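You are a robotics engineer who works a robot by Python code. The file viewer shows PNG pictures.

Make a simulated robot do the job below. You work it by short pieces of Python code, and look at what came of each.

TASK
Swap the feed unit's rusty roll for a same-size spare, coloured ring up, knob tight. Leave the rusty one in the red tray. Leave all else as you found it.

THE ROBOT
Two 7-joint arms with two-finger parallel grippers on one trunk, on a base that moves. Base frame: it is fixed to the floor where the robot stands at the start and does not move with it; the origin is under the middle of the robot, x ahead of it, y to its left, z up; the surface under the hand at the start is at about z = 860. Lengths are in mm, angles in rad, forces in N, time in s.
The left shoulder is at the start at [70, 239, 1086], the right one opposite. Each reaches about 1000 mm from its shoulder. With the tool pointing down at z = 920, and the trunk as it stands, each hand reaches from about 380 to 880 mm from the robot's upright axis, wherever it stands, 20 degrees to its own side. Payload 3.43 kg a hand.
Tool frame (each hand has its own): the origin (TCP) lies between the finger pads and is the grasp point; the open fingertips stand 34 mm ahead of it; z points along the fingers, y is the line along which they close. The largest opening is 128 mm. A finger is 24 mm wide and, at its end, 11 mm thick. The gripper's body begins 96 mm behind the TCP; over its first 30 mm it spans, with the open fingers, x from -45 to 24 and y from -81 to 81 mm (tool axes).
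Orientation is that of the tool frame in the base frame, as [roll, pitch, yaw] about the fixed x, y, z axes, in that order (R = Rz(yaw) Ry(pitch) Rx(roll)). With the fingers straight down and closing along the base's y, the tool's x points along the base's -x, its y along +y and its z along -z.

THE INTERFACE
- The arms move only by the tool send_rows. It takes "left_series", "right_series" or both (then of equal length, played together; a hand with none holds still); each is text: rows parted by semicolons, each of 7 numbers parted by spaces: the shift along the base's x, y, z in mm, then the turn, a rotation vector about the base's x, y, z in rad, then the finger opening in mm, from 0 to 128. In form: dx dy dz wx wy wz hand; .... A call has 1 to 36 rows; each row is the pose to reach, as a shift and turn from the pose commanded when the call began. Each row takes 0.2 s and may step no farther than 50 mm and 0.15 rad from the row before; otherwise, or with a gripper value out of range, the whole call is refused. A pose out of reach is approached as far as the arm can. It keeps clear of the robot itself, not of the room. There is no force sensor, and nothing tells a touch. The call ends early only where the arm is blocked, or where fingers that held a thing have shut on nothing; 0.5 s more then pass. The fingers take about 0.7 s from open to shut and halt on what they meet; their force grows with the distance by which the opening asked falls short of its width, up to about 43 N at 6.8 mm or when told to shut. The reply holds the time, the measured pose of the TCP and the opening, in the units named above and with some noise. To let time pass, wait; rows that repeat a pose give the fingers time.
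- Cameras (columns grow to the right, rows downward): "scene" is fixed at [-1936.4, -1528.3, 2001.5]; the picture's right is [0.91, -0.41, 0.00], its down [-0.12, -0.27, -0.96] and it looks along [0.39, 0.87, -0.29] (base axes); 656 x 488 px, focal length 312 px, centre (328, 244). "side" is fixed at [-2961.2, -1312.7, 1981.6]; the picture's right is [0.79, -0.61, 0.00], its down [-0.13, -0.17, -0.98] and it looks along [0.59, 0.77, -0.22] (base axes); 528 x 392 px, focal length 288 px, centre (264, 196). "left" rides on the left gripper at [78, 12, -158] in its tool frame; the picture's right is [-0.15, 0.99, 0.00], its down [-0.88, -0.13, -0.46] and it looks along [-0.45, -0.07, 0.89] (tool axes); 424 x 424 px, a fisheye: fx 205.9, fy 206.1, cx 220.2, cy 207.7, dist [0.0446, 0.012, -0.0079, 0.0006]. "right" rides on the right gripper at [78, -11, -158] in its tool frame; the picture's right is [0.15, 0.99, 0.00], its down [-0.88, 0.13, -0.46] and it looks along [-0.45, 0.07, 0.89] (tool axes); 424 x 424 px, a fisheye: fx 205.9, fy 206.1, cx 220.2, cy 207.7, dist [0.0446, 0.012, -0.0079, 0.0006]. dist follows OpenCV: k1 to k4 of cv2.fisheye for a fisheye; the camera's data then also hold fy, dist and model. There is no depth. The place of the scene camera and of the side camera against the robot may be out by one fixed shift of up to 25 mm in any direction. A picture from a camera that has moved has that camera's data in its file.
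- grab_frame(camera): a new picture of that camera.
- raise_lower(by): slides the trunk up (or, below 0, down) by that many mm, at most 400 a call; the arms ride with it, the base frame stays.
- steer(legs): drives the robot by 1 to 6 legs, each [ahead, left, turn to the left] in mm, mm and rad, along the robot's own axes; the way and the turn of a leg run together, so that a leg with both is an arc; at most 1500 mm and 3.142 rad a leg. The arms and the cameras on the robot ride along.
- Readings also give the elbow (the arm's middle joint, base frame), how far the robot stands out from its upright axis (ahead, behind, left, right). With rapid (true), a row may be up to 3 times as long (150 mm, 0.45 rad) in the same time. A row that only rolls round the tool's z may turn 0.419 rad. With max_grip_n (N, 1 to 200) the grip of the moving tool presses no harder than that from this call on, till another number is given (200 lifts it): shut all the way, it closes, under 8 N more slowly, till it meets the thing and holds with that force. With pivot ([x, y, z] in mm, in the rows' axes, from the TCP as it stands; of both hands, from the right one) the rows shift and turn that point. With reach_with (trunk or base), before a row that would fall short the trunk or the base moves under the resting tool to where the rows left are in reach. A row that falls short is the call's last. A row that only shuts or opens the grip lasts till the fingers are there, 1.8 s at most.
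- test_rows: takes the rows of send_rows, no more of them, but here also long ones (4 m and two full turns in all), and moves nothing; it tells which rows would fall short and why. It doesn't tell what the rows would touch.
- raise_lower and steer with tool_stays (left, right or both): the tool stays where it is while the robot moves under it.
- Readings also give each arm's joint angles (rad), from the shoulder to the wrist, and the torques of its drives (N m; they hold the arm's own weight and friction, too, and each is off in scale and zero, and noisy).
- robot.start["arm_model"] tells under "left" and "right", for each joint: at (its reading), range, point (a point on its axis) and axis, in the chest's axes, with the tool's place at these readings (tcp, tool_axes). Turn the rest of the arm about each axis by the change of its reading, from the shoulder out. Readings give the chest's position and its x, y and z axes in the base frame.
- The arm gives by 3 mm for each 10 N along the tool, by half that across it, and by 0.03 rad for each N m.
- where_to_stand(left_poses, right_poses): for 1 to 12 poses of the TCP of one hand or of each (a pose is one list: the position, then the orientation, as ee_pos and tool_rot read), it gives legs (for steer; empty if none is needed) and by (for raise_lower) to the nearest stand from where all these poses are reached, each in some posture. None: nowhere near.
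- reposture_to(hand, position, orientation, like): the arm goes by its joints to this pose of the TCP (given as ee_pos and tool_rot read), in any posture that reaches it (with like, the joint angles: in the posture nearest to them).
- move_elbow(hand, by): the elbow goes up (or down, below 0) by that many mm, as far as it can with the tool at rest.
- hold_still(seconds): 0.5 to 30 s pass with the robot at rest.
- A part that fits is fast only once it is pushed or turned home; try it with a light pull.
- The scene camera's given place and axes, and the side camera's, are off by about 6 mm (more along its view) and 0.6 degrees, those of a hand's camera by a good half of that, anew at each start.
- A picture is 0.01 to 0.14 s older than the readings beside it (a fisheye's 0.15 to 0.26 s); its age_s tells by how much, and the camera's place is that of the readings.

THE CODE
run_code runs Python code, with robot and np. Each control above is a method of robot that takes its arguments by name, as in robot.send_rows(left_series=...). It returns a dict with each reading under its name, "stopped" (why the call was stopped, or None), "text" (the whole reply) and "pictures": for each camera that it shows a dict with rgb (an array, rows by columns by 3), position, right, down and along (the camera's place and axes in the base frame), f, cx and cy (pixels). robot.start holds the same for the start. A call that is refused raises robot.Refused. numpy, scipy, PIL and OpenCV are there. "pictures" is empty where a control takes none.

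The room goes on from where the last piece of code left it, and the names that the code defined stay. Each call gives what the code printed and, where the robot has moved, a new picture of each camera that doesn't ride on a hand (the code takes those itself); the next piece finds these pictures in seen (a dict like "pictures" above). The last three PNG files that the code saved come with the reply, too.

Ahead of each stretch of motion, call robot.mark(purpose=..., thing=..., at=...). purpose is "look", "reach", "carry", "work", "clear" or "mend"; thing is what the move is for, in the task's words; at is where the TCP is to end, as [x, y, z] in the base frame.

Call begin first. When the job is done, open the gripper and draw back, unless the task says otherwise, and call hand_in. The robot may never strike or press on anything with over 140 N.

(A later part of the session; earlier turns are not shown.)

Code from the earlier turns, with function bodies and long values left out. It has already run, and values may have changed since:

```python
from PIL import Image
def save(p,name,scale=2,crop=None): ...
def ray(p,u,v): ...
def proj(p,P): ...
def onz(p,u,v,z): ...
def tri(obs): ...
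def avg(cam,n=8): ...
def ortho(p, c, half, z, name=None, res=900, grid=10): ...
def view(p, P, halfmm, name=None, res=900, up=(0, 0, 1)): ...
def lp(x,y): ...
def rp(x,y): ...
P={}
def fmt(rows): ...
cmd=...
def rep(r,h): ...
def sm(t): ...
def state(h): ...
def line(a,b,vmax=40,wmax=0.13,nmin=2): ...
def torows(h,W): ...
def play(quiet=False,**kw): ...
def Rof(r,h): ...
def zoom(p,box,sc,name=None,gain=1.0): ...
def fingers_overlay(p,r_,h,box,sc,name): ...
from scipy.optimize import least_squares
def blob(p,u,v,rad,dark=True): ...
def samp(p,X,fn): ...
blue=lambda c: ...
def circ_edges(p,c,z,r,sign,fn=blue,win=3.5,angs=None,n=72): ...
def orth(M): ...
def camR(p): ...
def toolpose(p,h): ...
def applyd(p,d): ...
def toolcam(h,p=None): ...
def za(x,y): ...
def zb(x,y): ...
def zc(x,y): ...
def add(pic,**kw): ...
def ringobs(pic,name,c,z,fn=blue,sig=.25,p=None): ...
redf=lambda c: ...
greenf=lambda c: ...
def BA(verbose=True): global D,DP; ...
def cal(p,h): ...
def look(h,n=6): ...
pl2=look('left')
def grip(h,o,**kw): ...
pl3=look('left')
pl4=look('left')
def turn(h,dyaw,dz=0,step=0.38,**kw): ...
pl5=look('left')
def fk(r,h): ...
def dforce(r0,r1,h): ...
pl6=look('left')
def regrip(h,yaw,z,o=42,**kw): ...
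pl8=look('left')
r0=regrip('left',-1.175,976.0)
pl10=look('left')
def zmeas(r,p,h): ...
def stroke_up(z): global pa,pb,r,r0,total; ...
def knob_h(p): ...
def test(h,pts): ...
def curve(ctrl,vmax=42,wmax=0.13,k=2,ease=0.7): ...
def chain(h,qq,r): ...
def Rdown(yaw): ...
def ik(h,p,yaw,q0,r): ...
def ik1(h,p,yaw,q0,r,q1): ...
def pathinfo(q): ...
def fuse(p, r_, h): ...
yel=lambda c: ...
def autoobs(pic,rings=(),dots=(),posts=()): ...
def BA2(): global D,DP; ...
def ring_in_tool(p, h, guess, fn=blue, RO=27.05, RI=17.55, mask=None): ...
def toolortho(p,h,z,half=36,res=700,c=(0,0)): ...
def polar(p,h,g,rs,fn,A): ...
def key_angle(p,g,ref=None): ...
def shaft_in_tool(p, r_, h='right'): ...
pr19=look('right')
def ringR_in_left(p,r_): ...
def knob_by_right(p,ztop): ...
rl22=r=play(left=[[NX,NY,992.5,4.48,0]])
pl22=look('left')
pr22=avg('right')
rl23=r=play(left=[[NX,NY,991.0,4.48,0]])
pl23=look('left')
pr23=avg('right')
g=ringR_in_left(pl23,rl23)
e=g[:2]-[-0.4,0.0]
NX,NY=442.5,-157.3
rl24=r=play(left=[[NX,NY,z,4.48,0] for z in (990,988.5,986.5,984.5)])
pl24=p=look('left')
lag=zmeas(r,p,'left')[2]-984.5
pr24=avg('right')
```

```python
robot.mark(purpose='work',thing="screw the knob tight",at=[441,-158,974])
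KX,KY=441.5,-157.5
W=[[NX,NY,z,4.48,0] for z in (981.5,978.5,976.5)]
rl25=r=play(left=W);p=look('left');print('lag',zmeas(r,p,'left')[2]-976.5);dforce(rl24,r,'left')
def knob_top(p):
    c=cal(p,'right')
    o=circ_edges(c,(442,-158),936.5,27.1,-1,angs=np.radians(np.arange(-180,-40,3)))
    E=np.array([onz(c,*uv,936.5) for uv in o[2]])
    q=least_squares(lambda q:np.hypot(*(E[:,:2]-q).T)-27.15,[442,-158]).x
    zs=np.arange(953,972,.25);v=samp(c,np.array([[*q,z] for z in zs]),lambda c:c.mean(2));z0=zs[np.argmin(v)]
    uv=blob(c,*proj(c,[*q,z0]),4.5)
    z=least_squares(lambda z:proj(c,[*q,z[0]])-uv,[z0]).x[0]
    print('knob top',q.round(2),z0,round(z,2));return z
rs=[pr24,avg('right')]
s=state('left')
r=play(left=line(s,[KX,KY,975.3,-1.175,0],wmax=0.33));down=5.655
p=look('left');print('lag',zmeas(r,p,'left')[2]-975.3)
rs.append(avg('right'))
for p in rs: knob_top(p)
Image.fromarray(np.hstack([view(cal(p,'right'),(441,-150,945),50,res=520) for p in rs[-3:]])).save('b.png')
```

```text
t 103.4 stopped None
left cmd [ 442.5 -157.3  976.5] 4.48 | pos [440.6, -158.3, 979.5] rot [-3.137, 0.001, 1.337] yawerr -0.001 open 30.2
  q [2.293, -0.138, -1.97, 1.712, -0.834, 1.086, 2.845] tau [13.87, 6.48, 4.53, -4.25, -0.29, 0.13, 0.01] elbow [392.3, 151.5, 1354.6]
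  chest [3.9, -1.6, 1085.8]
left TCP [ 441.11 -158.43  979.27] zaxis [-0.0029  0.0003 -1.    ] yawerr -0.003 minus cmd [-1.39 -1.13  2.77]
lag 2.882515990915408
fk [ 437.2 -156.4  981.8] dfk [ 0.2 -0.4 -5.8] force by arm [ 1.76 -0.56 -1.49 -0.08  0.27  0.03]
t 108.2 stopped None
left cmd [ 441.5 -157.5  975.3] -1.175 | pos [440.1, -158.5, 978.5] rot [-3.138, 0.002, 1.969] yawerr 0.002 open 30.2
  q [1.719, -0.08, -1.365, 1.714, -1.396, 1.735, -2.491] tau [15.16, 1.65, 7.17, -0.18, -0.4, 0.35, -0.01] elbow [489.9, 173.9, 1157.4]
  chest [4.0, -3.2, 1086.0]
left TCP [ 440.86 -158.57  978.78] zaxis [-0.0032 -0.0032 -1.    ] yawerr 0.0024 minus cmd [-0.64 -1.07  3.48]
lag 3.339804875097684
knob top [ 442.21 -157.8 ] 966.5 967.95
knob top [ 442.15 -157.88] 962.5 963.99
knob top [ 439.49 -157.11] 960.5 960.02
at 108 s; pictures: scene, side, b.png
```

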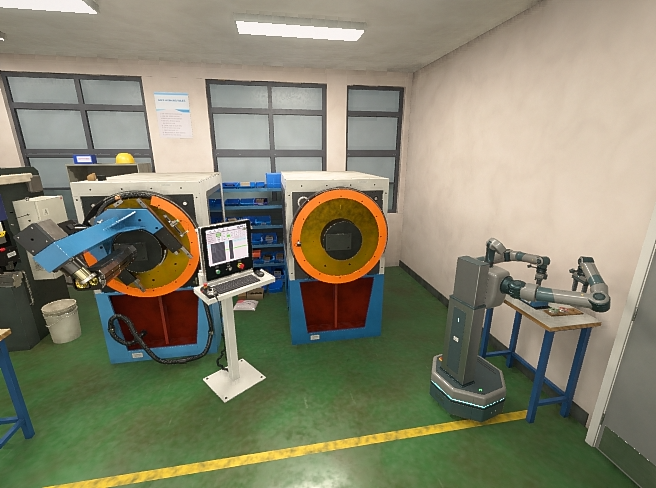

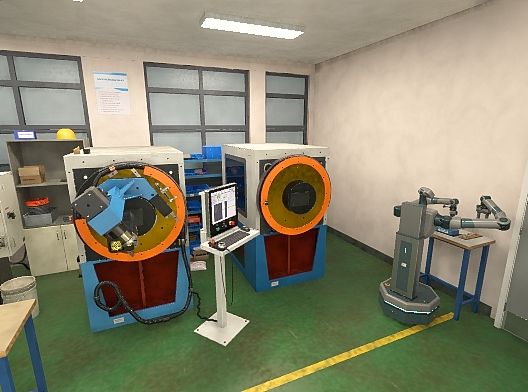

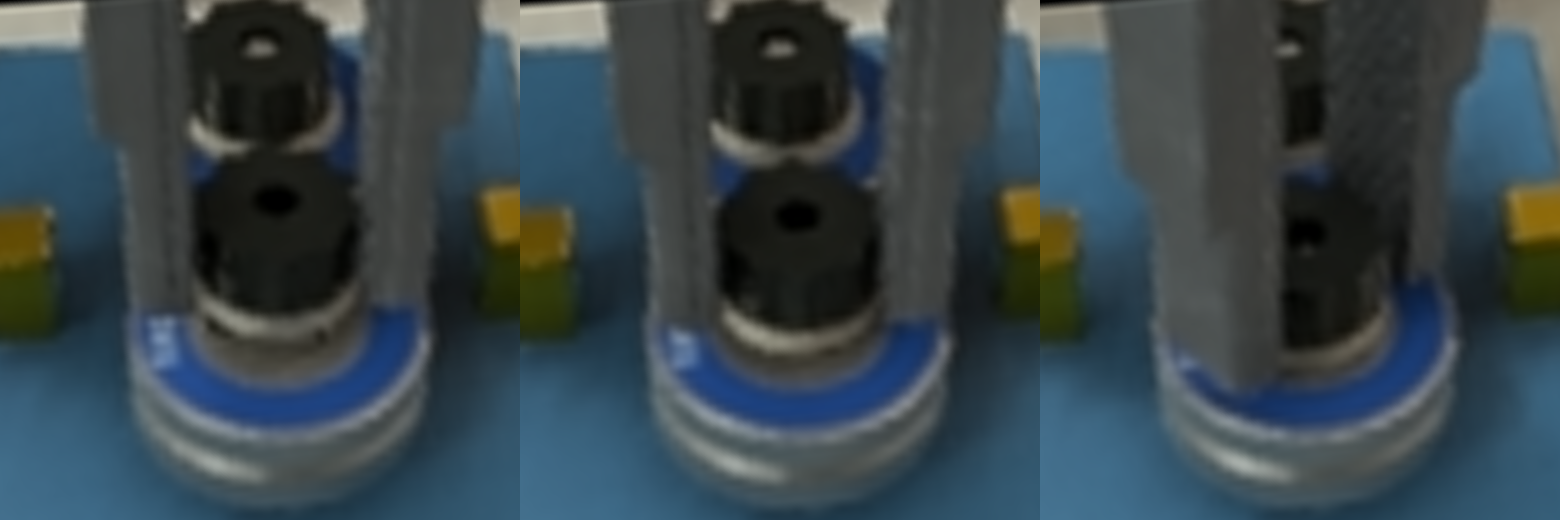

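```python
def stroke_down(z,ang=5.655):
    global down,r,r0
    r0=regrip('left',4.48,z);rs.append(avg('right'));kt=knob_top(rs[-1])
    if kt-1.25*ang/6.283<957.4:
        print('near the seat, not turning');return
    r=turn('left',-ang,-1.4*ang/5.655,step=0.38);down+=ang
    p=look('left');print('lag',zmeas(r,p,'left')[2]-cmd['left']['p'][2],'down',down)
stroke_down(975.5)
r0=regrip('left',4.48,974.5);rs.append(avg('right'));kt=knob_top(rs[-1])
Image.fromarray(np.hstack([view(cal(p,'right'),(441,-150,945),50,res=700) for p in rs[-2:]])).save('b.png')
```

```text
t 113.8 stopped None
left cmd [ 441.5 -157.5  975.5] 4.48 | pos [440.1, -158.7, 976.9] rot [-3.14, -0.001, 1.337] yawerr -0.001 open 30.0
  q [2.278, -0.133, -1.957, 1.716, -0.857, 1.098, 2.864] tau [14.51, 6.68, 6.59, -3.05, 0.15, 0.4, 0.07] elbow [398.5, 152.2, 1349.0]
  chest [4.5, -3.5, 1085.5]
knob top [ 439.93 -157.09] 958.0 959.57
t 118.2 stopped None
left cmd [ 441.5 -157.5  974.1] -1.175 | pos [440.4, -159.0, 975.9] rot [3.141, -0.003, 1.963] yawerr -0.004 open 29.7
  q [1.716, -0.082, -1.37, 1.712, -1.4, 1.731, -2.498] tau [15.98, 1.56, 8.19, -0.31, -0.61, 0.58, -0.07] elbow [488.3, 172.2, 1154.5]
  chest [4.1, -3.3, 1086.2]
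left TCP [ 441.52 -159.43  975.89] zaxis [-0.0042  0.0004 -1.    ] yawerr -0.0039 minus cmd [ 0.02 -1.93  1.79]
lag 1.7940554814895222 down 11.31
t 123.7 stopped None
left cmd [ 441.5 -157.5  974.5] 4.48 | pos [439.9, -159.0, 976.2] rot [-3.14, -0.003, 1.343] yawerr 0.005 open 29.9
  q [2.262, -0.131, -1.941, 1.712, -0.878, 1.115, 2.885] tau [13.46, 5.33, 6.67, -3.87, -0.06, -0.54, -0.04] elbow [404.4, 152.2, 1342.9]
  chest [4.1, -2.8, 1085.8]
knob top [ 439.79 -157.03] 959.75 958.35
at 124 s; pictures: scene, side, b.png
```

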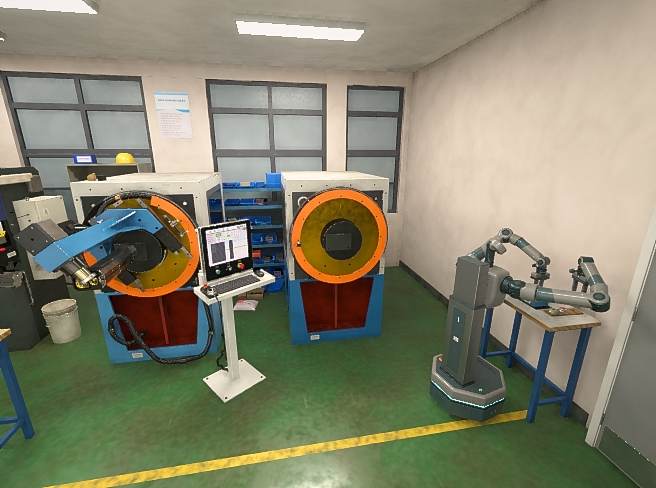

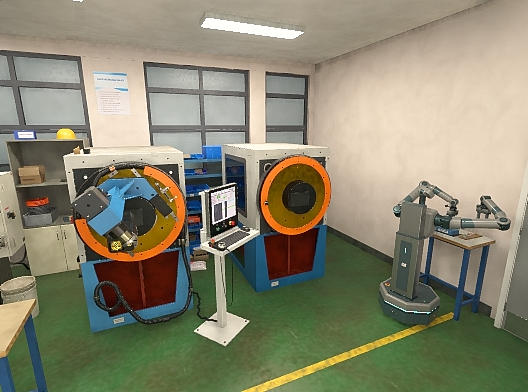

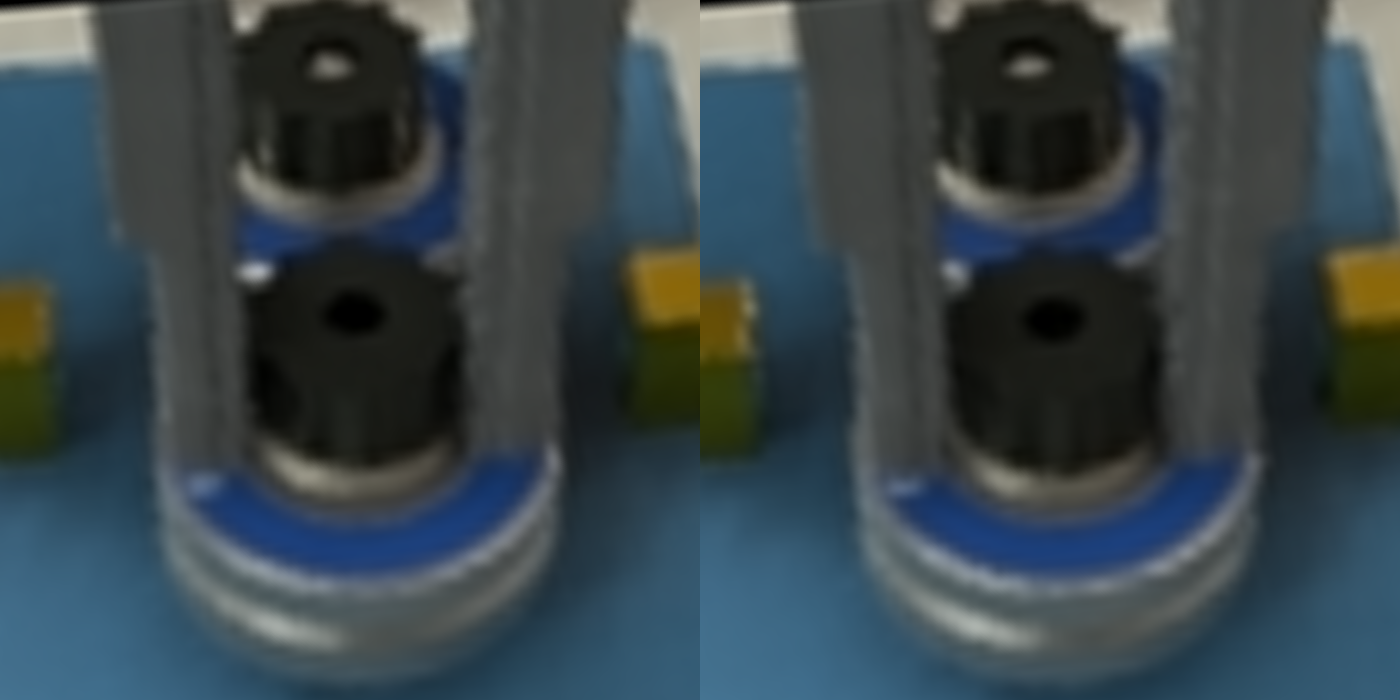

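```python
pl26=look('left')
bx=(198,172,234,214)
Image.fromarray(np.hstack([zoom(p,bx,9,gain=3) for p in (pl3,pl6,pl8,pl10,pl26)])).save('a.png')
def hole_z(p,ring,zr):
    c=cal(p,'right')
    o=circ_edges(c,ring,zr,27.1,-1,angs=np.radians(np.arange(-180,-40,3)))
    E=np.array([onz(c,*uv,zr) for uv in o[2]])
    q=least_squares(lambda q:np.hypot(*(E[:,:2]-q).T)-27.15,ring).x
    return c,q
c,q=hole_z(pr19,(455.8,-99),936.5);print(q)
ims=[ortho(c,q,18,z,res=400,grid=5)*2 for z in (955,956,957)]
c,q=hole_z(rs[-1],(440,-157),936.5);print(q)
ims.append(ortho(c,q,18,958.35,res=400,grid=5)*2)
Image.fromarray(np.hstack(ims)).save('b.png')
```

```text
left TCP [ 441.46 -158.71  976.11] zaxis [-0.0009  0.0057 -1.    ] yawerr 0.0055 minus cmd [-0.04 -1.21  1.61]
[455.57400747 -98.03356173]
[ 439.77541179 -157.02336552]
at 124 s; pictures: a.png, b.png
```

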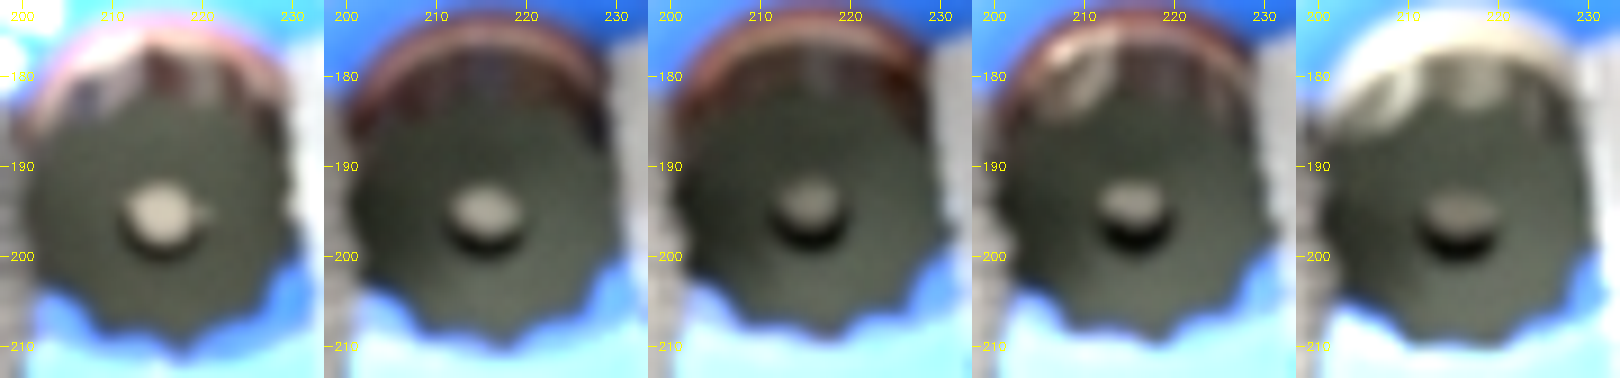

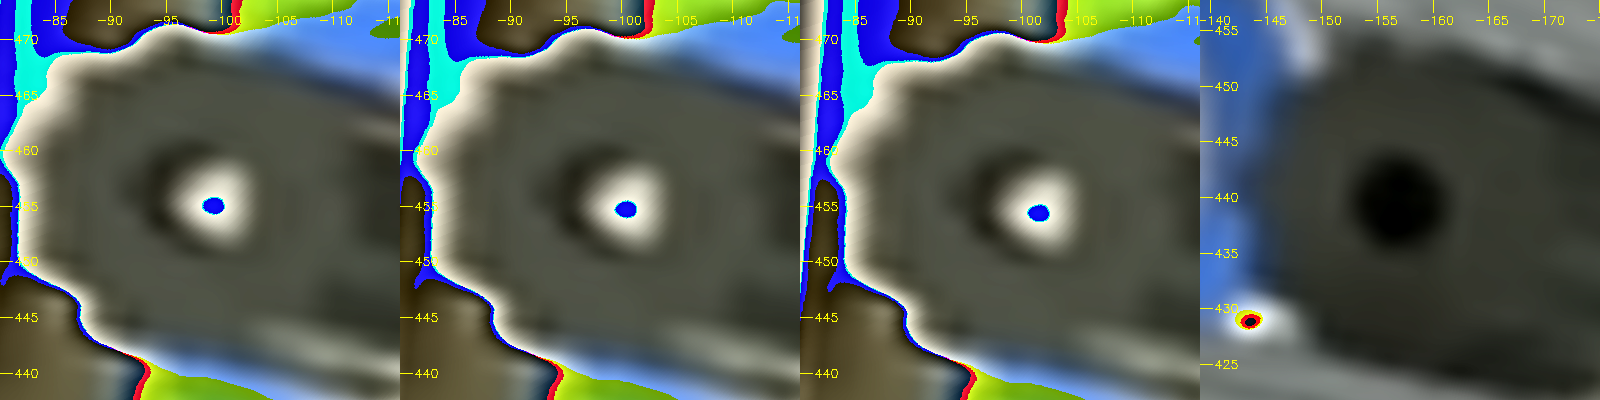

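```python
r=turn('left',-5.655,-1.3,step=0.38);down+=5.655
p=look('left');print('down',down)
if abs(r['left_joint torques'][6])<0.35 and not r['stopped']:
    r0=regrip('left',4.48,974.3);rs.append(avg('right'));kt=knob_top(rs[-1]);pl27=look('left')
    if kt>956.6:
        r=turn('left',-5.655,-1.3,step=0.38);down+=5.655
        p=look('left');print('down',down)
Image.fromarray(np.hstack([zoom(q,bx,9,gain=3) for q in (pl3,pl6,pl8,pl27,p)])).save('a.png')
Image.fromarray(np.hstack([view(cal(q,'right'),(441,-150,945),50,res=700) for q in (rs[-1],avg('right'))])).save('b.png')
```

```text
t 128.1 stopped None
left cmd [ 441.5 -157.5  973.2] -1.175 | pos [440.6, -158.6, 975.7] rot [-3.141, -0.001, 1.965] yawerr -0.002 open 29.5
  q [1.71, -0.084, -1.365, 1.716, -1.405, 1.742, -2.491] tau [17.06, 1.06, 8.86, -0.5, -0.28, 0.46, 0.0] elbow [490.0, 172.8, 1151.4]
  chest [4.3, -3.3, 1086.1]
left TCP [ 440.44 -158.25  974.68] zaxis [-0.0018  0.0024 -1.    ] yawerr -0.0007 minus cmd [-1.06 -0.75  1.48]
down 16.965
t 133.3 stopped None
left cmd [ 441.5 -157.5  974.3] 4.48 | pos [440.4, -159.4, 977.2] rot [-3.141, -0.005, 1.342] yawerr 0.004 open 30.3
  q [2.251, -0.127, -1.934, 1.716, -0.892, 1.119, 2.894] tau [14.25, 5.59, 7.66, -3.61, 0.05, -0.61, 0.05] elbow [400.3, 154.4, 1341.5]
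  chest [4.2, -2.9, 1086.1]
knob top [ 439.88 -157.01] 958.5 957.9
left TCP [ 442.4  -159.35  975.96] zaxis [ 0.0012  0.0055 -1.    ] yawerr 0.0057 minus cmd [ 0.9  -1.85  1.66]
t 137.7 stopped None
left cmd [ 441.5 -157.5  973. ] -1.175 | pos [440.3, -157.5, 973.8] rot [-3.14, 0.001, 1.97] yawerr 0.003 open 30.0
  q [1.702, -0.082, -1.358, 1.717, -1.41, 1.745, -2.484] tau [17.19, 0.79, 9.52, -0.99, -0.61, -0.02, -0.01] elbow [490.1, 169.9, 1148.9]
  chest [4.1, -3.1, 1085.6]
left TCP [ 439.93 -158.07  975.18] zaxis [-0.0045 -0.0022 -1.    ] yawerr 0.0047 minus cmd [-1.57 -0.57  2.18]
down 22.62
at 138 s; pictures: scene, side, a.png, b.png
```

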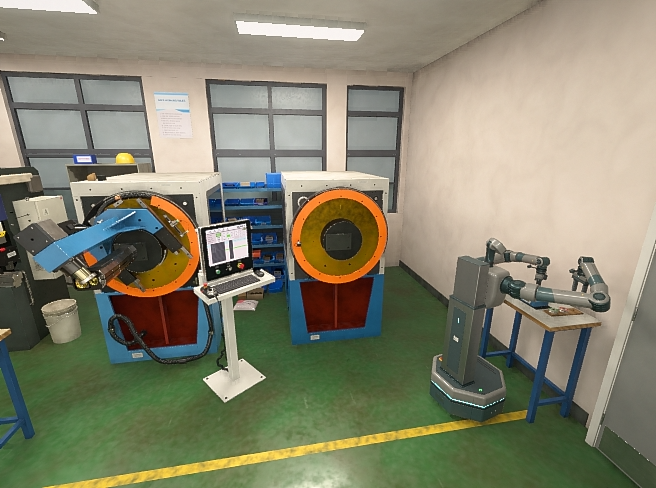

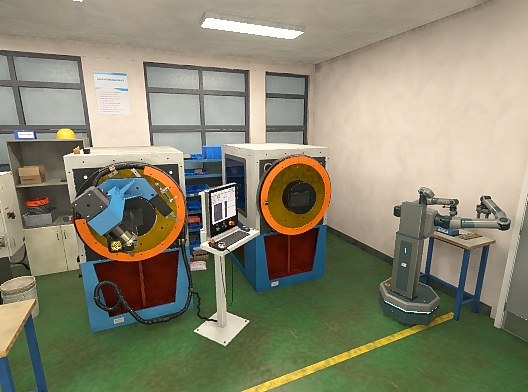

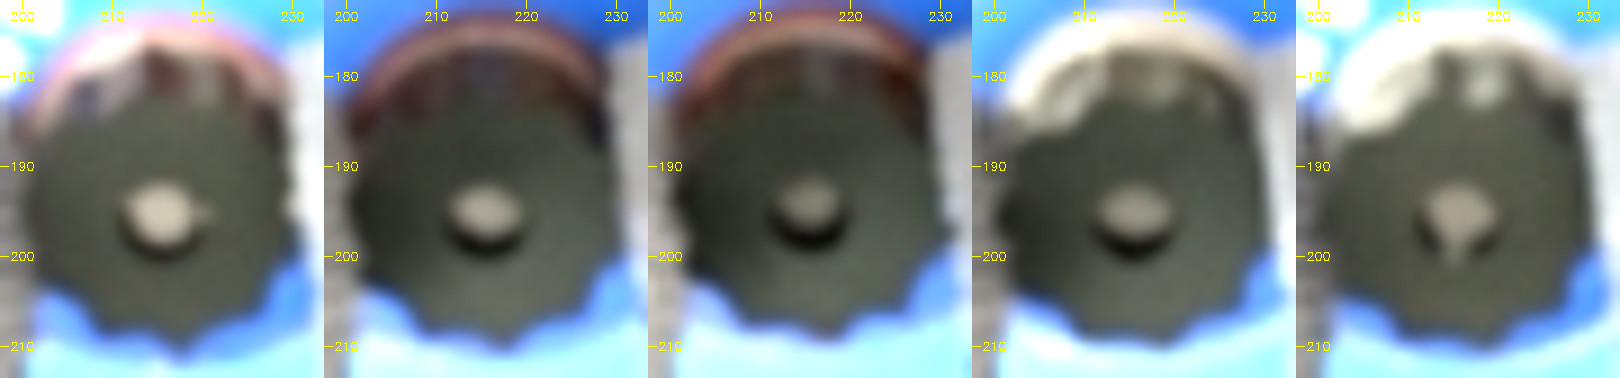

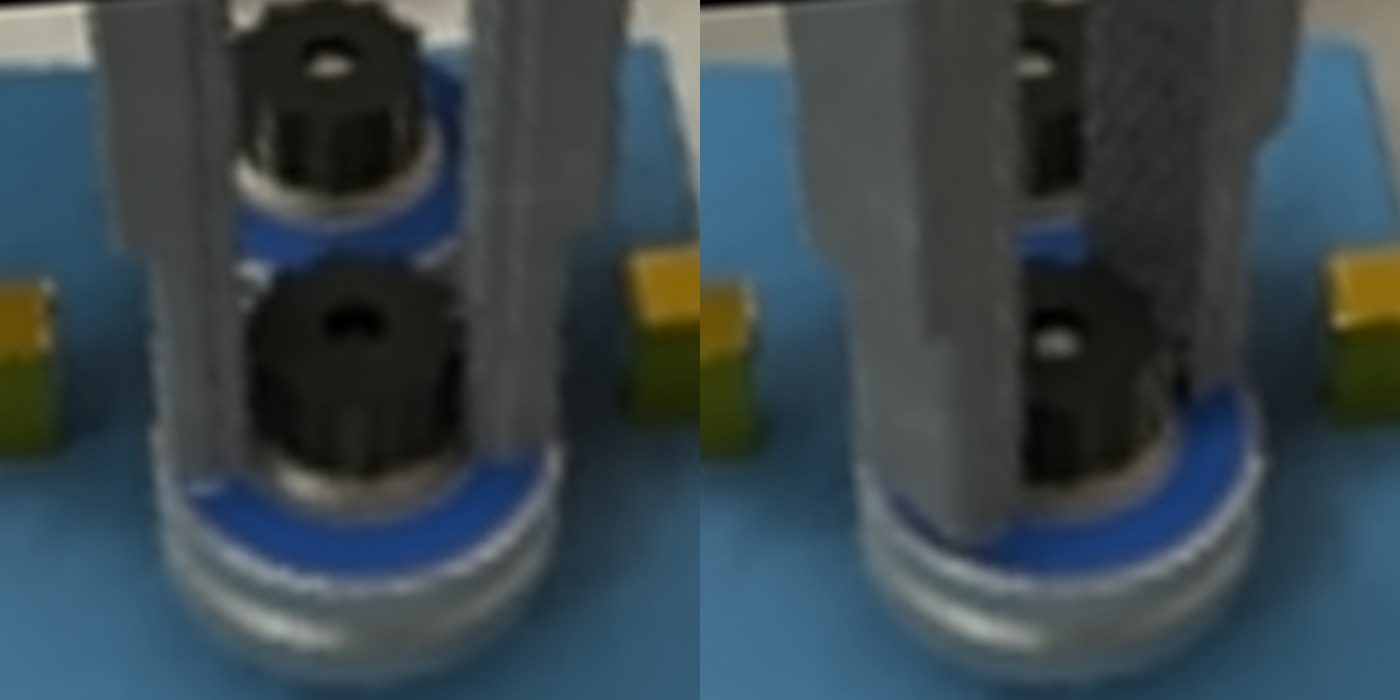

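```python
r0=regrip('left',4.48,974.0);rs.append(avg('right'));pl28=look('left')
def yawerr(r): return (r['left_tool_rot'][2]-np.pi-cmd['left']['yaw']+np.pi)%(2*np.pi)-np.pi
for a in [1.2,0.65,0.65,0.65,0.65,0.65,0.6,0.6]:
    r=turn('left',-a,-0.2*a,step=0.33,quiet=True);down+=a
    print(round(down,2),'yaw',round(cmd['left']['yaw'],2),'tau7',r['left_joint torques'][6],'yawerr',round(yawerr(r),3),'open',r['left_opening'],r['left_ee_pos'],r['stopped'])
    if r['left_joint torques'][6]<-0.25 or yawerr(r)>0.012 or r['stopped']: break
pl29=look('left')
Image.fromarray(np.hstack([zoom(q,bx,12,gain=3) for q in (pl3,pl28,pl29)])).save('a.png')
Image.fromarray(np.hstack([view(cal(q,'right'),(441,-150,945),50,res=700) for q in (rs[-1],avg('right'))])).save('b.png')
```

```text
t 143.0 stopped None
left cmd [ 441.5 -157.5  974. ] 4.48 | pos [440.6, -157.5, 973.7] rot [-3.14, -0.001, 1.338] yawerr -0.0 open 30.4
  q [2.236, -0.119, -1.916, 1.717, -0.913, 1.136, 2.902] tau [14.78, 5.87, 7.15, -2.3, 0.18, 0.25, 0.01] elbow [408.6, 157.5, 1337.3]
  chest [3.8, -3.3, 1085.0]
left TCP [ 440.59 -158.07  975.01] zaxis [-0.0026  0.0023 -1.    ] yawerr -0.0011 minus cmd [-0.91 -0.57  1.01]
23.82 yaw 3.28 tau7 -0.02 yawerr 0.007 open 30.4 [441.0, -158.6, 973.4] None
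24.47 yaw 2.63 tau7 -0.03 yawerr 0.004 open 30.4 [441.0, -159.0, 973.3] None
25.12 yaw 1.98 tau7 -0.06 yawerr -0.003 open 30.4 [440.2, -159.8, 974.7] None
25.77 yaw 1.33 tau7 -0.45 yawerr 0.017 open 29.5 [440.5, -157.2, 974.7] None
left TCP [ 441.2  -157.98  975.58] zaxis [ 0.0009 -0.0006 -1.    ] yawerr 0.0173 minus cmd [-0.3  -0.48  2.21]
at 148 s; pictures: scene, side, a.png, b.png
```

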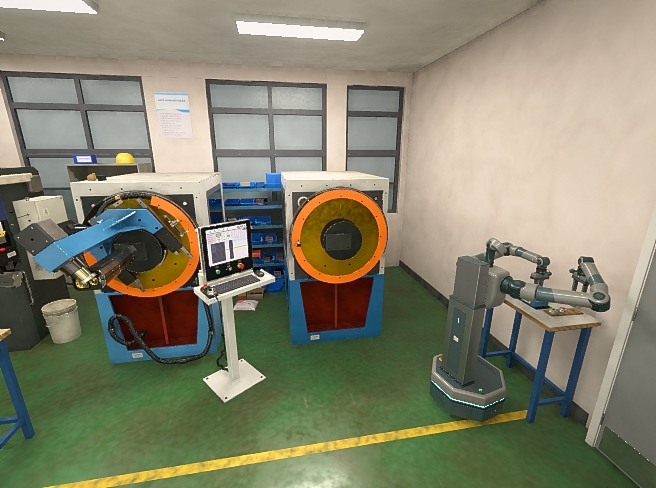

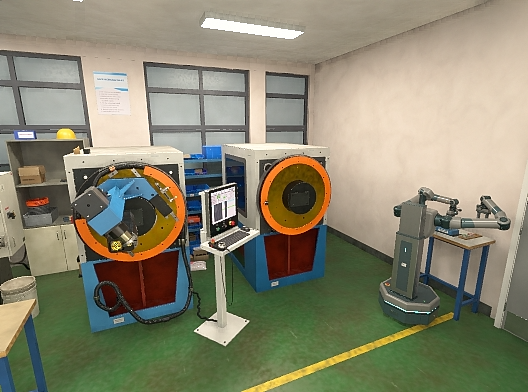

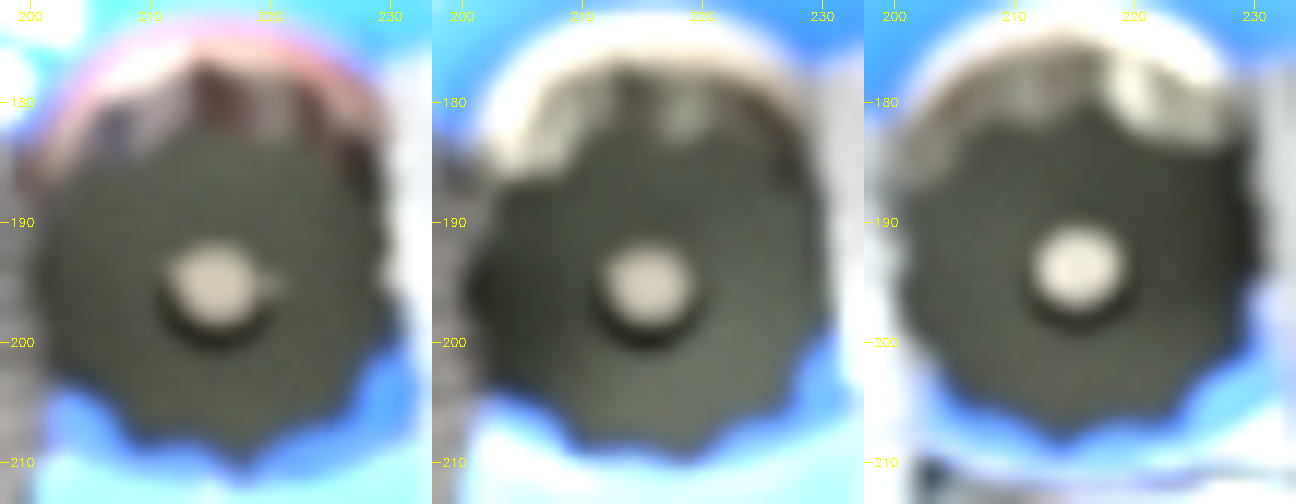

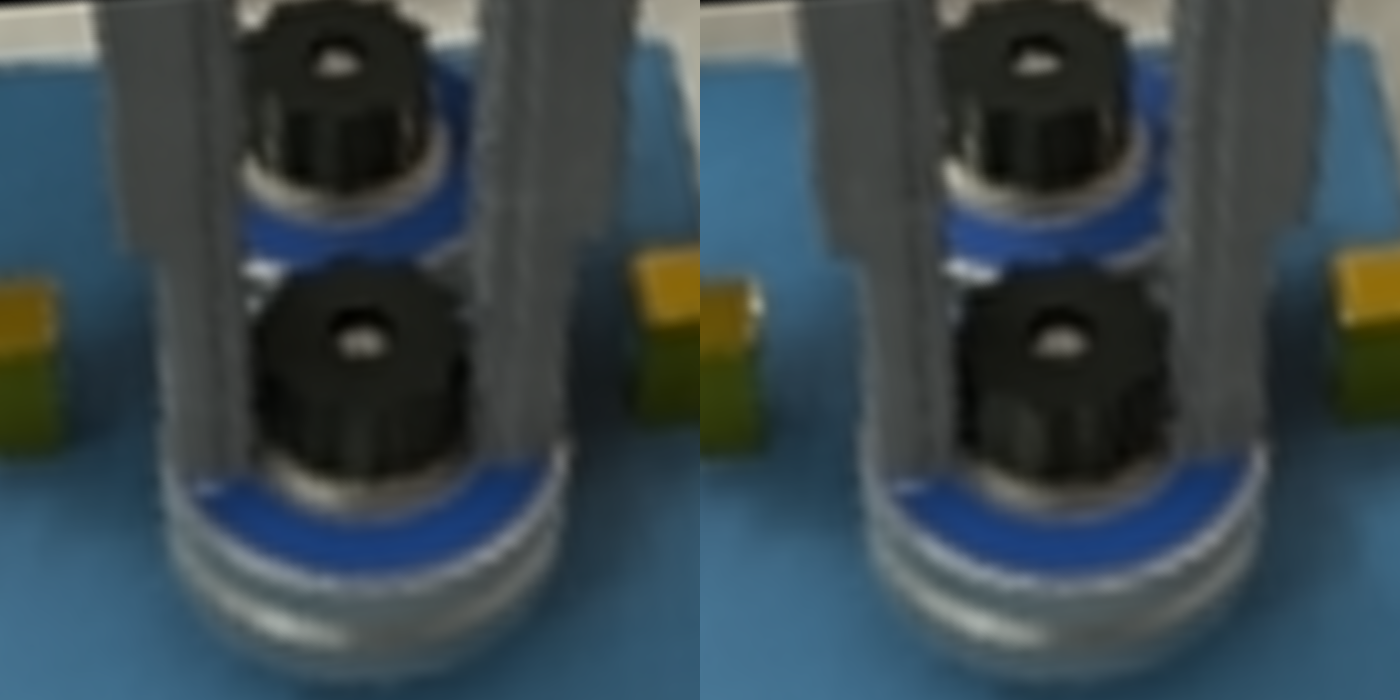

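```python
def rib_phase(p,zt=19.0):
    T=applyd(toolcam('left',p),D['left'])
    uv=blob(p,215.3,194.5,7,False);c=onz(T,*uv,zt+2.5)[:2]
    A=np.radians(np.arange(126,234,2.));rr=np.arange(10.5,18,.1)
    X=np.stack([c[0]+np.cos(A)[:,None]*rr,c[1]+np.sin(A)[:,None]*rr,np.full((len(A),len(rr)),zt)],-1)
    g=samp(T,X,lambda c:c[...,2]);e=rr[np.gradient(g,axis=1)[:,:55].argmax(1)]
    M=np.c_[np.cos(10*A),np.sin(10*A),np.ones_like(A),np.cos(A),np.sin(A)]
    k=np.linalg.lstsq(M,e,rcond=None)[0]
    ph=np.degrees(np.arctan2(k[1],k[0]))/10
    t,Rt=toolpose(p,'left');d=Rt@[np.cos(np.radians(ph)),np.sin(np.radians(ph)),0]
    return round(ph,1),round(np.hypot(*k[:2]),2),'world',round(np.degrees(np.arctan2(d[1],d[0]))%36,1),c.round(1)
for q in (pl2,pl3,pl4,pl5,pl6,pl26,pl27,pl28,pl29): print(*rib_phase(q))
snug=[pl29]
for a in [0.2,0.2]:
    r=turn('left',-a,0,step=0.12,quiet=True);down+=a
    print(round(down,2),'tau7',r['left_joint torques'][6],'yawerr',round(yawerr(r),3),'open',r['left_opening'],r['left_ee_pos'],r['stopped'])
    snug.append(look('left'));print(*rib_phase(snug[-1]))
    if r['left_joint torques'][6]<-1.3 or r['stopped']: break
Image.fromarray(np.hstack([zoom(q,bx,12,gain=3) for q in snug])).save('a.png')
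```

```text
0.4 0.58 world 4.3 [-0.2 -0.2]
0.4 0.64 world 4.2 [-0.6 -0.2]
1.3 0.59 world 3.3 [-0.6 -0.1]
0.1 0.66 world 4.6 [-0.4 -0.2]
-0.5 0.64 world 5.1 [-0.3 -0.3]
-4.5 0.32 world 9.5 [-0.4 -0. ]
-4.5 0.66 world 9.6 [-0.3 -0.2]
-4.7 0.77 world 9.3 [-0.6 -0.3]
15.6 0.61 world 25.6 [ 0.9 -0.2]
25.97 tau7 -0.61 yawerr 0.022 open 29.8 [440.1, -158.8, 974.7] None
left TCP [ 441.43 -157.33  974.56] zaxis [ 0.0032  0.0004 -1.    ] yawerr 0.0223 minus cmd [-0.07  0.17  1.19]
13.6 0.64 world 16.4 [ 0.6 -0.2]
26.17 tau7 -0.27 yawerr 0.015 open 30.5 [440.4, -158.4, 974.8] None
left TCP [ 442.2  -158.54  975.99] zaxis [ 0.0051 -0.0016 -1.    ] yawerr 0.0148 minus cmd [ 0.7  -1.04  2.62]
1.2 0.66 world 17.0 [ 0.8 -0.3]
at 149 s; pictures: scene, side, a.png
```

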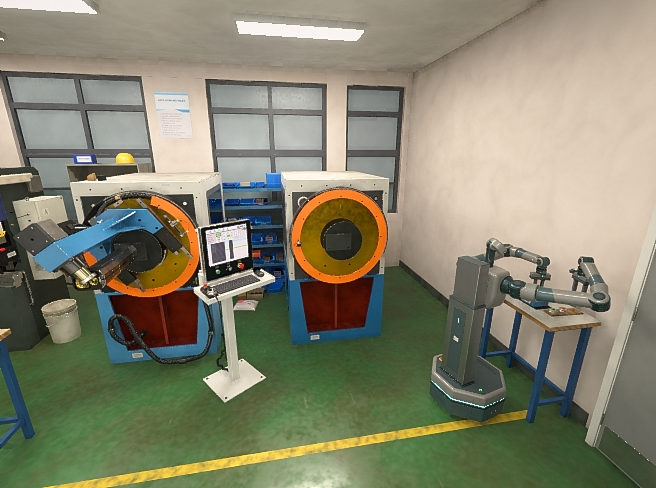

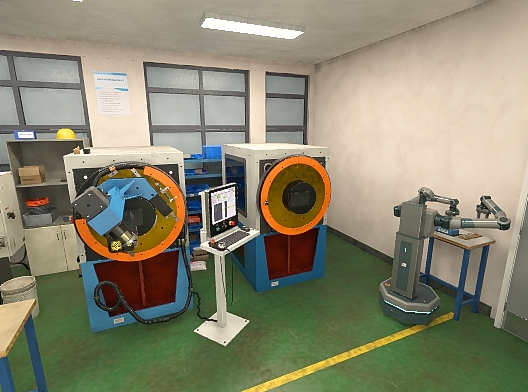

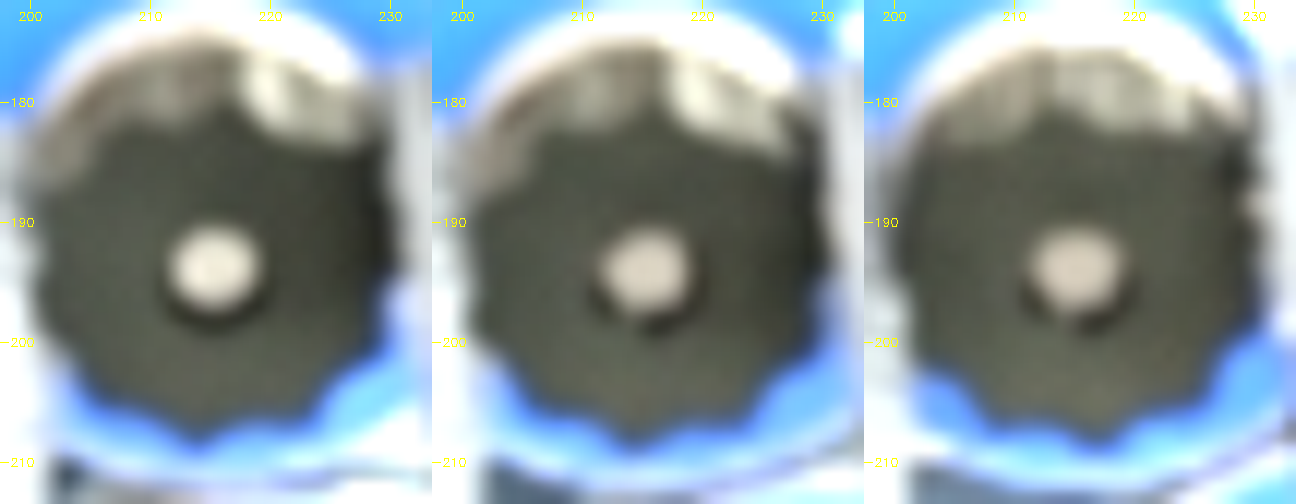

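```python
r=turn('left',-0.36,0,step=0.1,quiet=True);down+=0.36
print(round(down,2),'tau7',r['left_joint torques'][6],'yawerr',round(yawerr(r),3),'open',r['left_opening'],r['left_ee_pos'],r['stopped'])
snug.append(look('left'));print(*rib_phase(snug[-1]))
Image.fromarray(np.hstack([zoom(q,bx,12,gain=3) for q in snug[-2:]])).save('a.png')
```

```text
26.53 tau7 -0.67 yawerr 0.022 open 29.9 [440.3, -158.9, 974.8] None
left TCP [ 442.95 -158.3   974.18] zaxis [ 0.0013 -0.0003 -1.    ] yawerr 0.023 minus cmd [ 1.45 -0.8   0.81]
17.1 0.68 world 16.9 [ 0.5 -0.4]
at 151 s; pictures: scene, side, a.png
```

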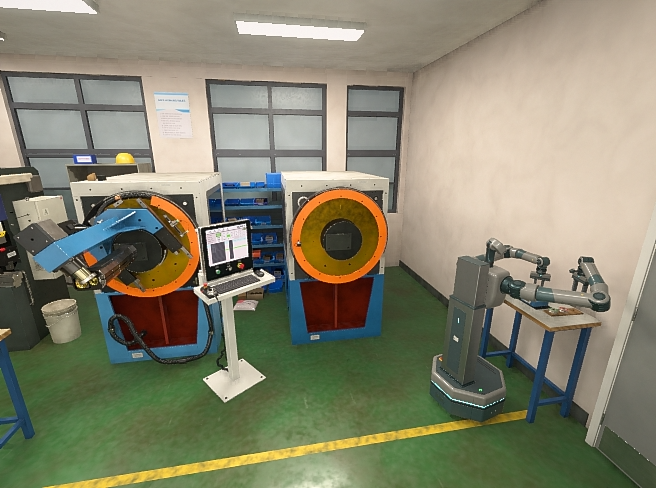

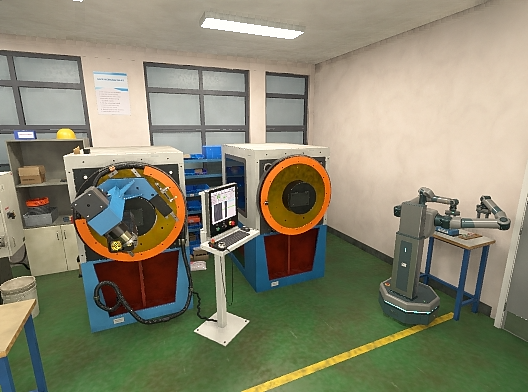

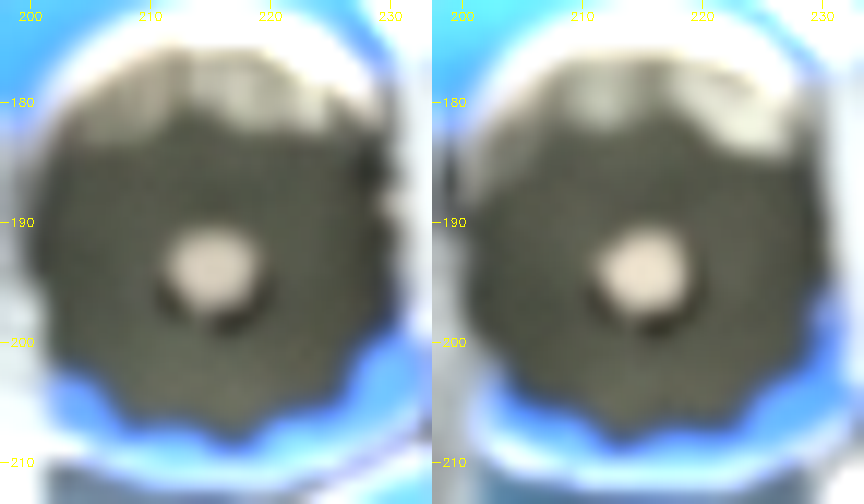

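```python
robot.mark(purpose='clear',thing="tightened knob",at=[500,20,1085])
s=state('left');y=s[3]
r=grip('left',48);assert r['left_opening']>42
W=[[KX,KY,z,y,48] for z in (980,995,1012)]
W+=list(curve([W[-1],[KX,KY,1070,y,80],[500,20,1085,0.1,128]],vmax=40,ease=0.5))
r=play(left=W)
plE=look('left');prE=avg('right')
save(plE,'l.png',2.4)
Image.fromarray(np.hstack([view(cal(prE,'right'),(447,-130,935),65,res=700),view(cal(plE,'left'),(447,-130,935),65,res=700)])).save('b.png')
c=cal(plE,'left')
for k,fn in [('ringR',blue),('ringL',blue),('green',greenf),('red',redf)]:
    o=circ_edges(c,P[k][:2],P[k][2],27,-1,fn);print(k,(o[0]-P[k][:2]).round(1),round(o[1],1))
```

```text
t 151.4 stopped None
left cmd [ 441.5 -157.5  973.4] 0.57 | pos [439.0, -157.8, 973.3] rot [3.141, 0.0, -2.567] yawerr 0.005 open 47.8
  q [1.803, -0.066, -1.466, 1.723, -1.332, 1.62, -0.761] tau [16.24, 1.73, 9.96, -1.27, -0.11, -0.06, 0.02] elbow [483.9, 178.3, 1188.0]
  chest [3.6, -1.5, 1085.2]
t 154.0 stopped None
left cmd [ 500.   20. 1085.] 0.1 | pos [497.5, 22.5, 1086.5] rot [3.137, 0.0, -3.042] yawerr -0.0 open 127.6
  q [1.97, 0.335, -1.421, 1.798, -1.136, 1.747, -1.511] tau [16.61, -0.52, 8.38, -2.49, -0.09, -0.05, 0.03] elbow [451.0, 349.8, 1252.8]
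  chest [3.9, -2.0, 1084.5]
left TCP [ 498.34   22.6  1086.48] zaxis [-0.0014  0.0042 -1.    ] yawerr 0.0014 minus cmd [-1.66  2.6   1.48]
ringR [-0.9  2.8] 26.3
ringL [-1.2  1.9] 26.9
green [-2.7  5. ] 26.6
red [-3.6  4.4] 26.7
at 154 s; pictures: scene, side, l.png, b.png
```

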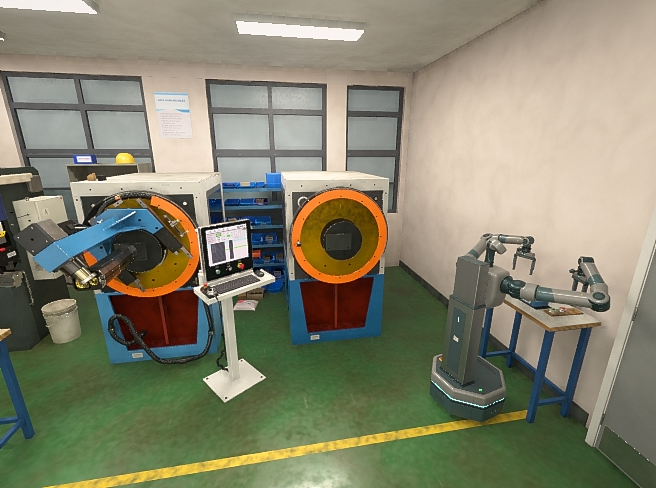

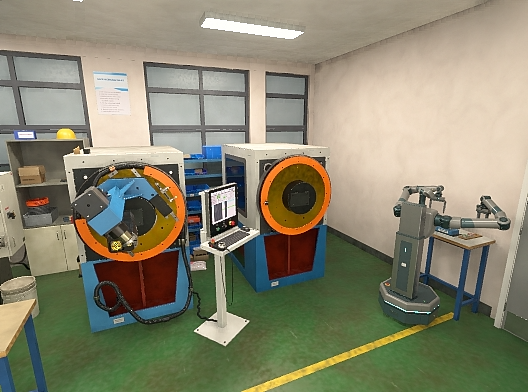

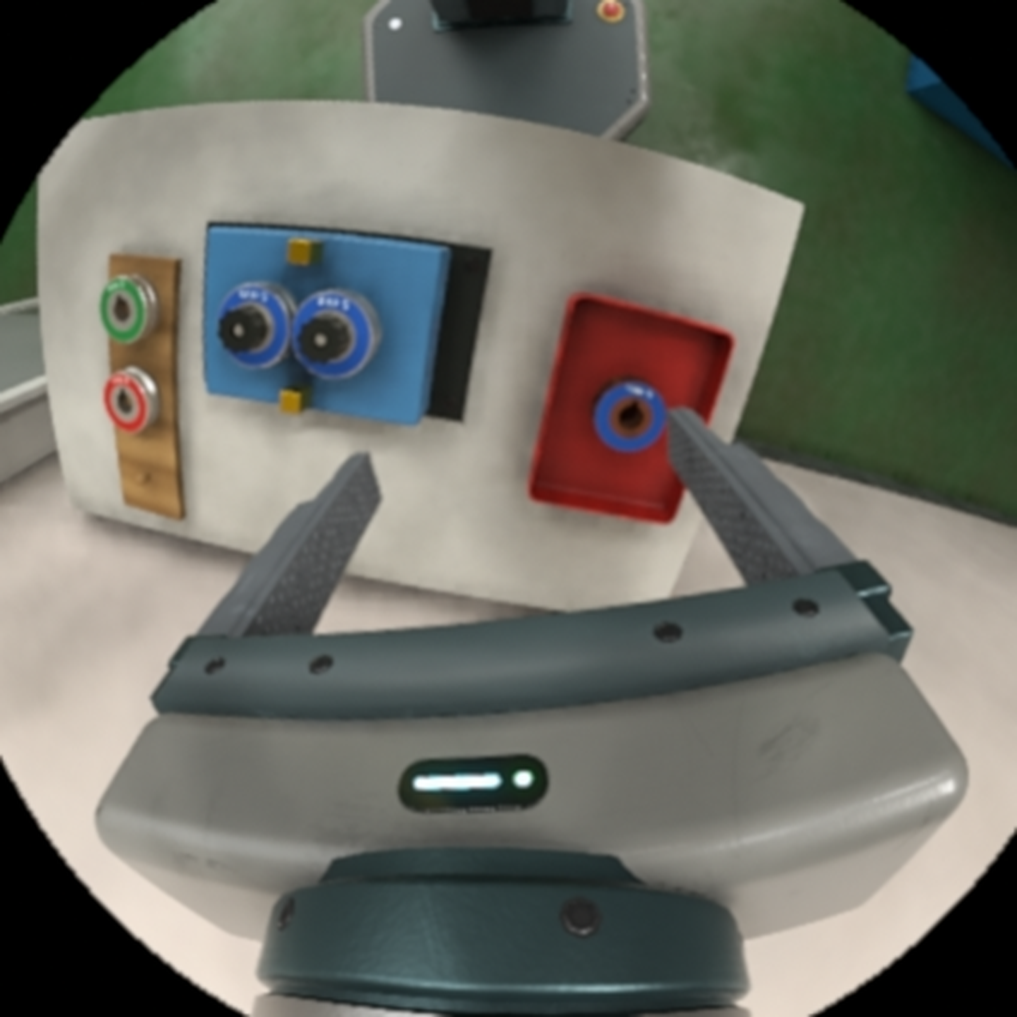

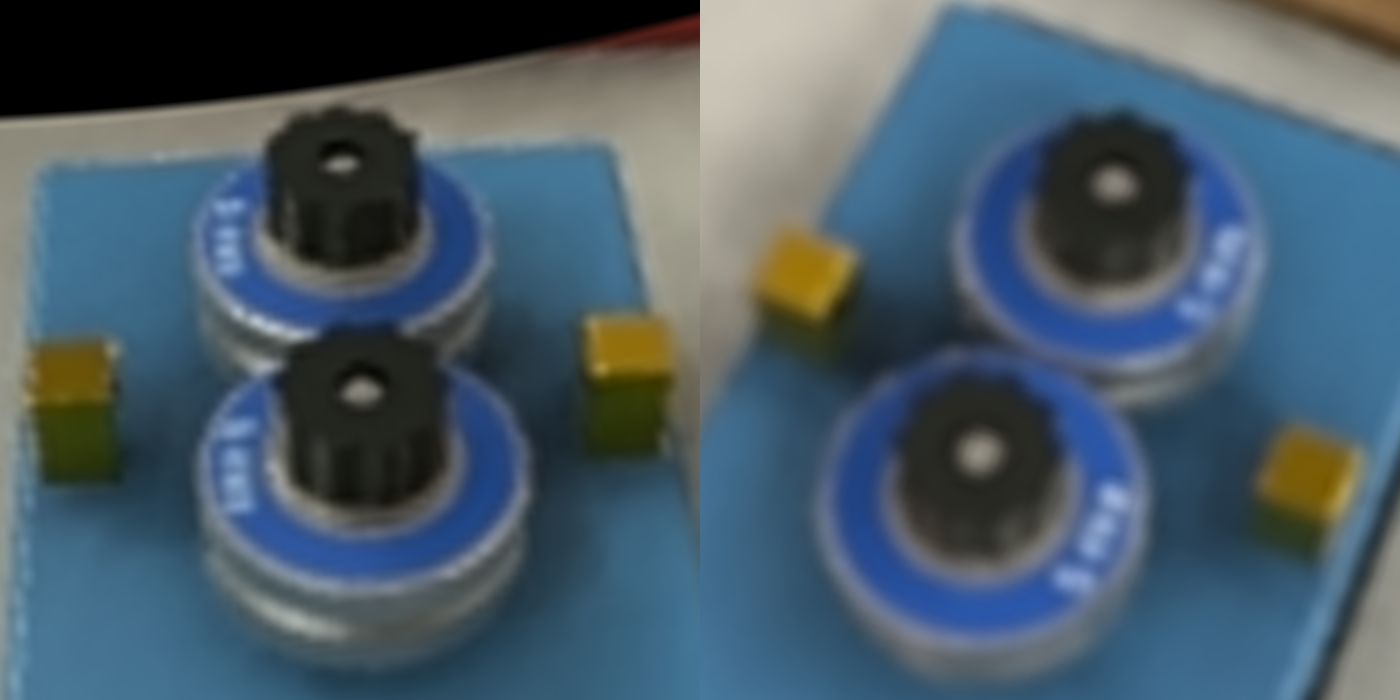

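```python
cl=cal(plE,'left');cr=cal(prE,'right')
ims=[]
for k,kk in [('ringR','knobR'),('ringL','knobL')]:
    o=[];d=[]
    for c in (cl,cr):
        e=circ_edges(c,P[k][:2]+[0,1.5],936.5,27,-1,win=4.5);o.append((c,*proj(c,[*e[0],936.5])))
        d.append((c,*blob(c,*proj(c,[*e[0],953.5]),4.5,False)))
    X=tri(o)[0];S=tri(d)[0];print(k,X.round(1),'stud',S.round(1))
    ims.append(np.vstack([(ortho(c,S[:2],22,S[2]+2,res=440,grid=0)*1.8).clip(0,255).astype('uint8') for c in (cl,cr)]))
Image.fromarray(np.hstack(ims)).save('a.png')
```

```text
ringR [ 440.6 -156.5  934.9] stud [ 440.3 -157.   952.5]
ringL [453.9 -99.7 935.7] stud [454.2 -99.3 953.2]
at 154 s; pictures: a.png
```

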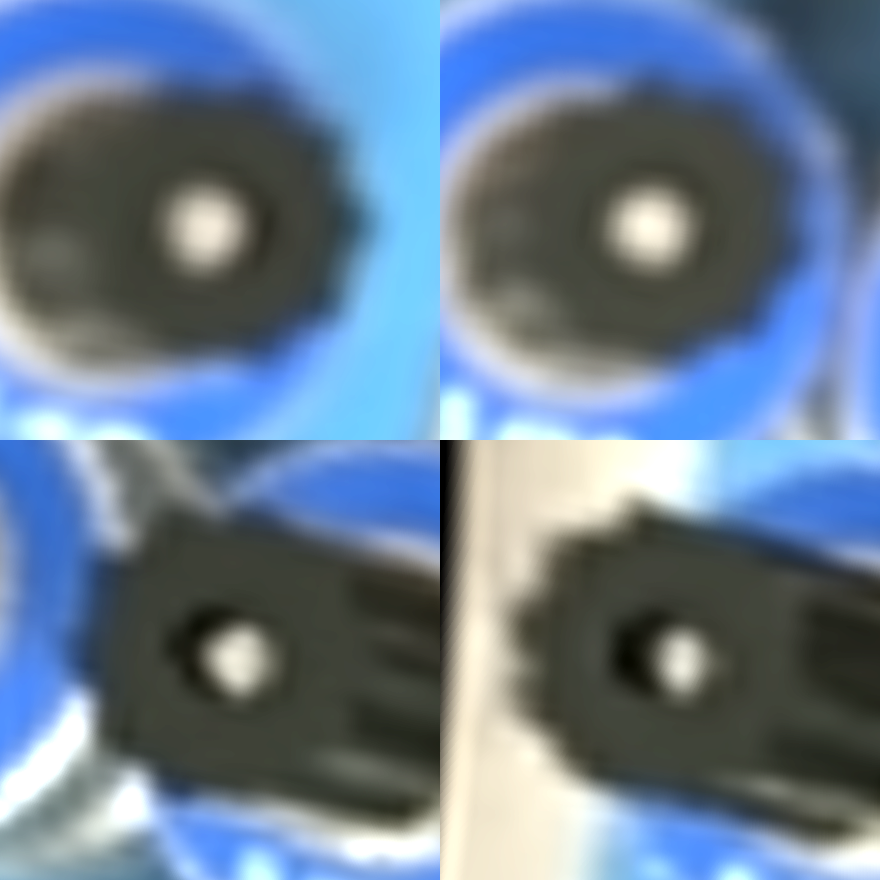

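Request:
hand_in()

```text
Handed in.
```

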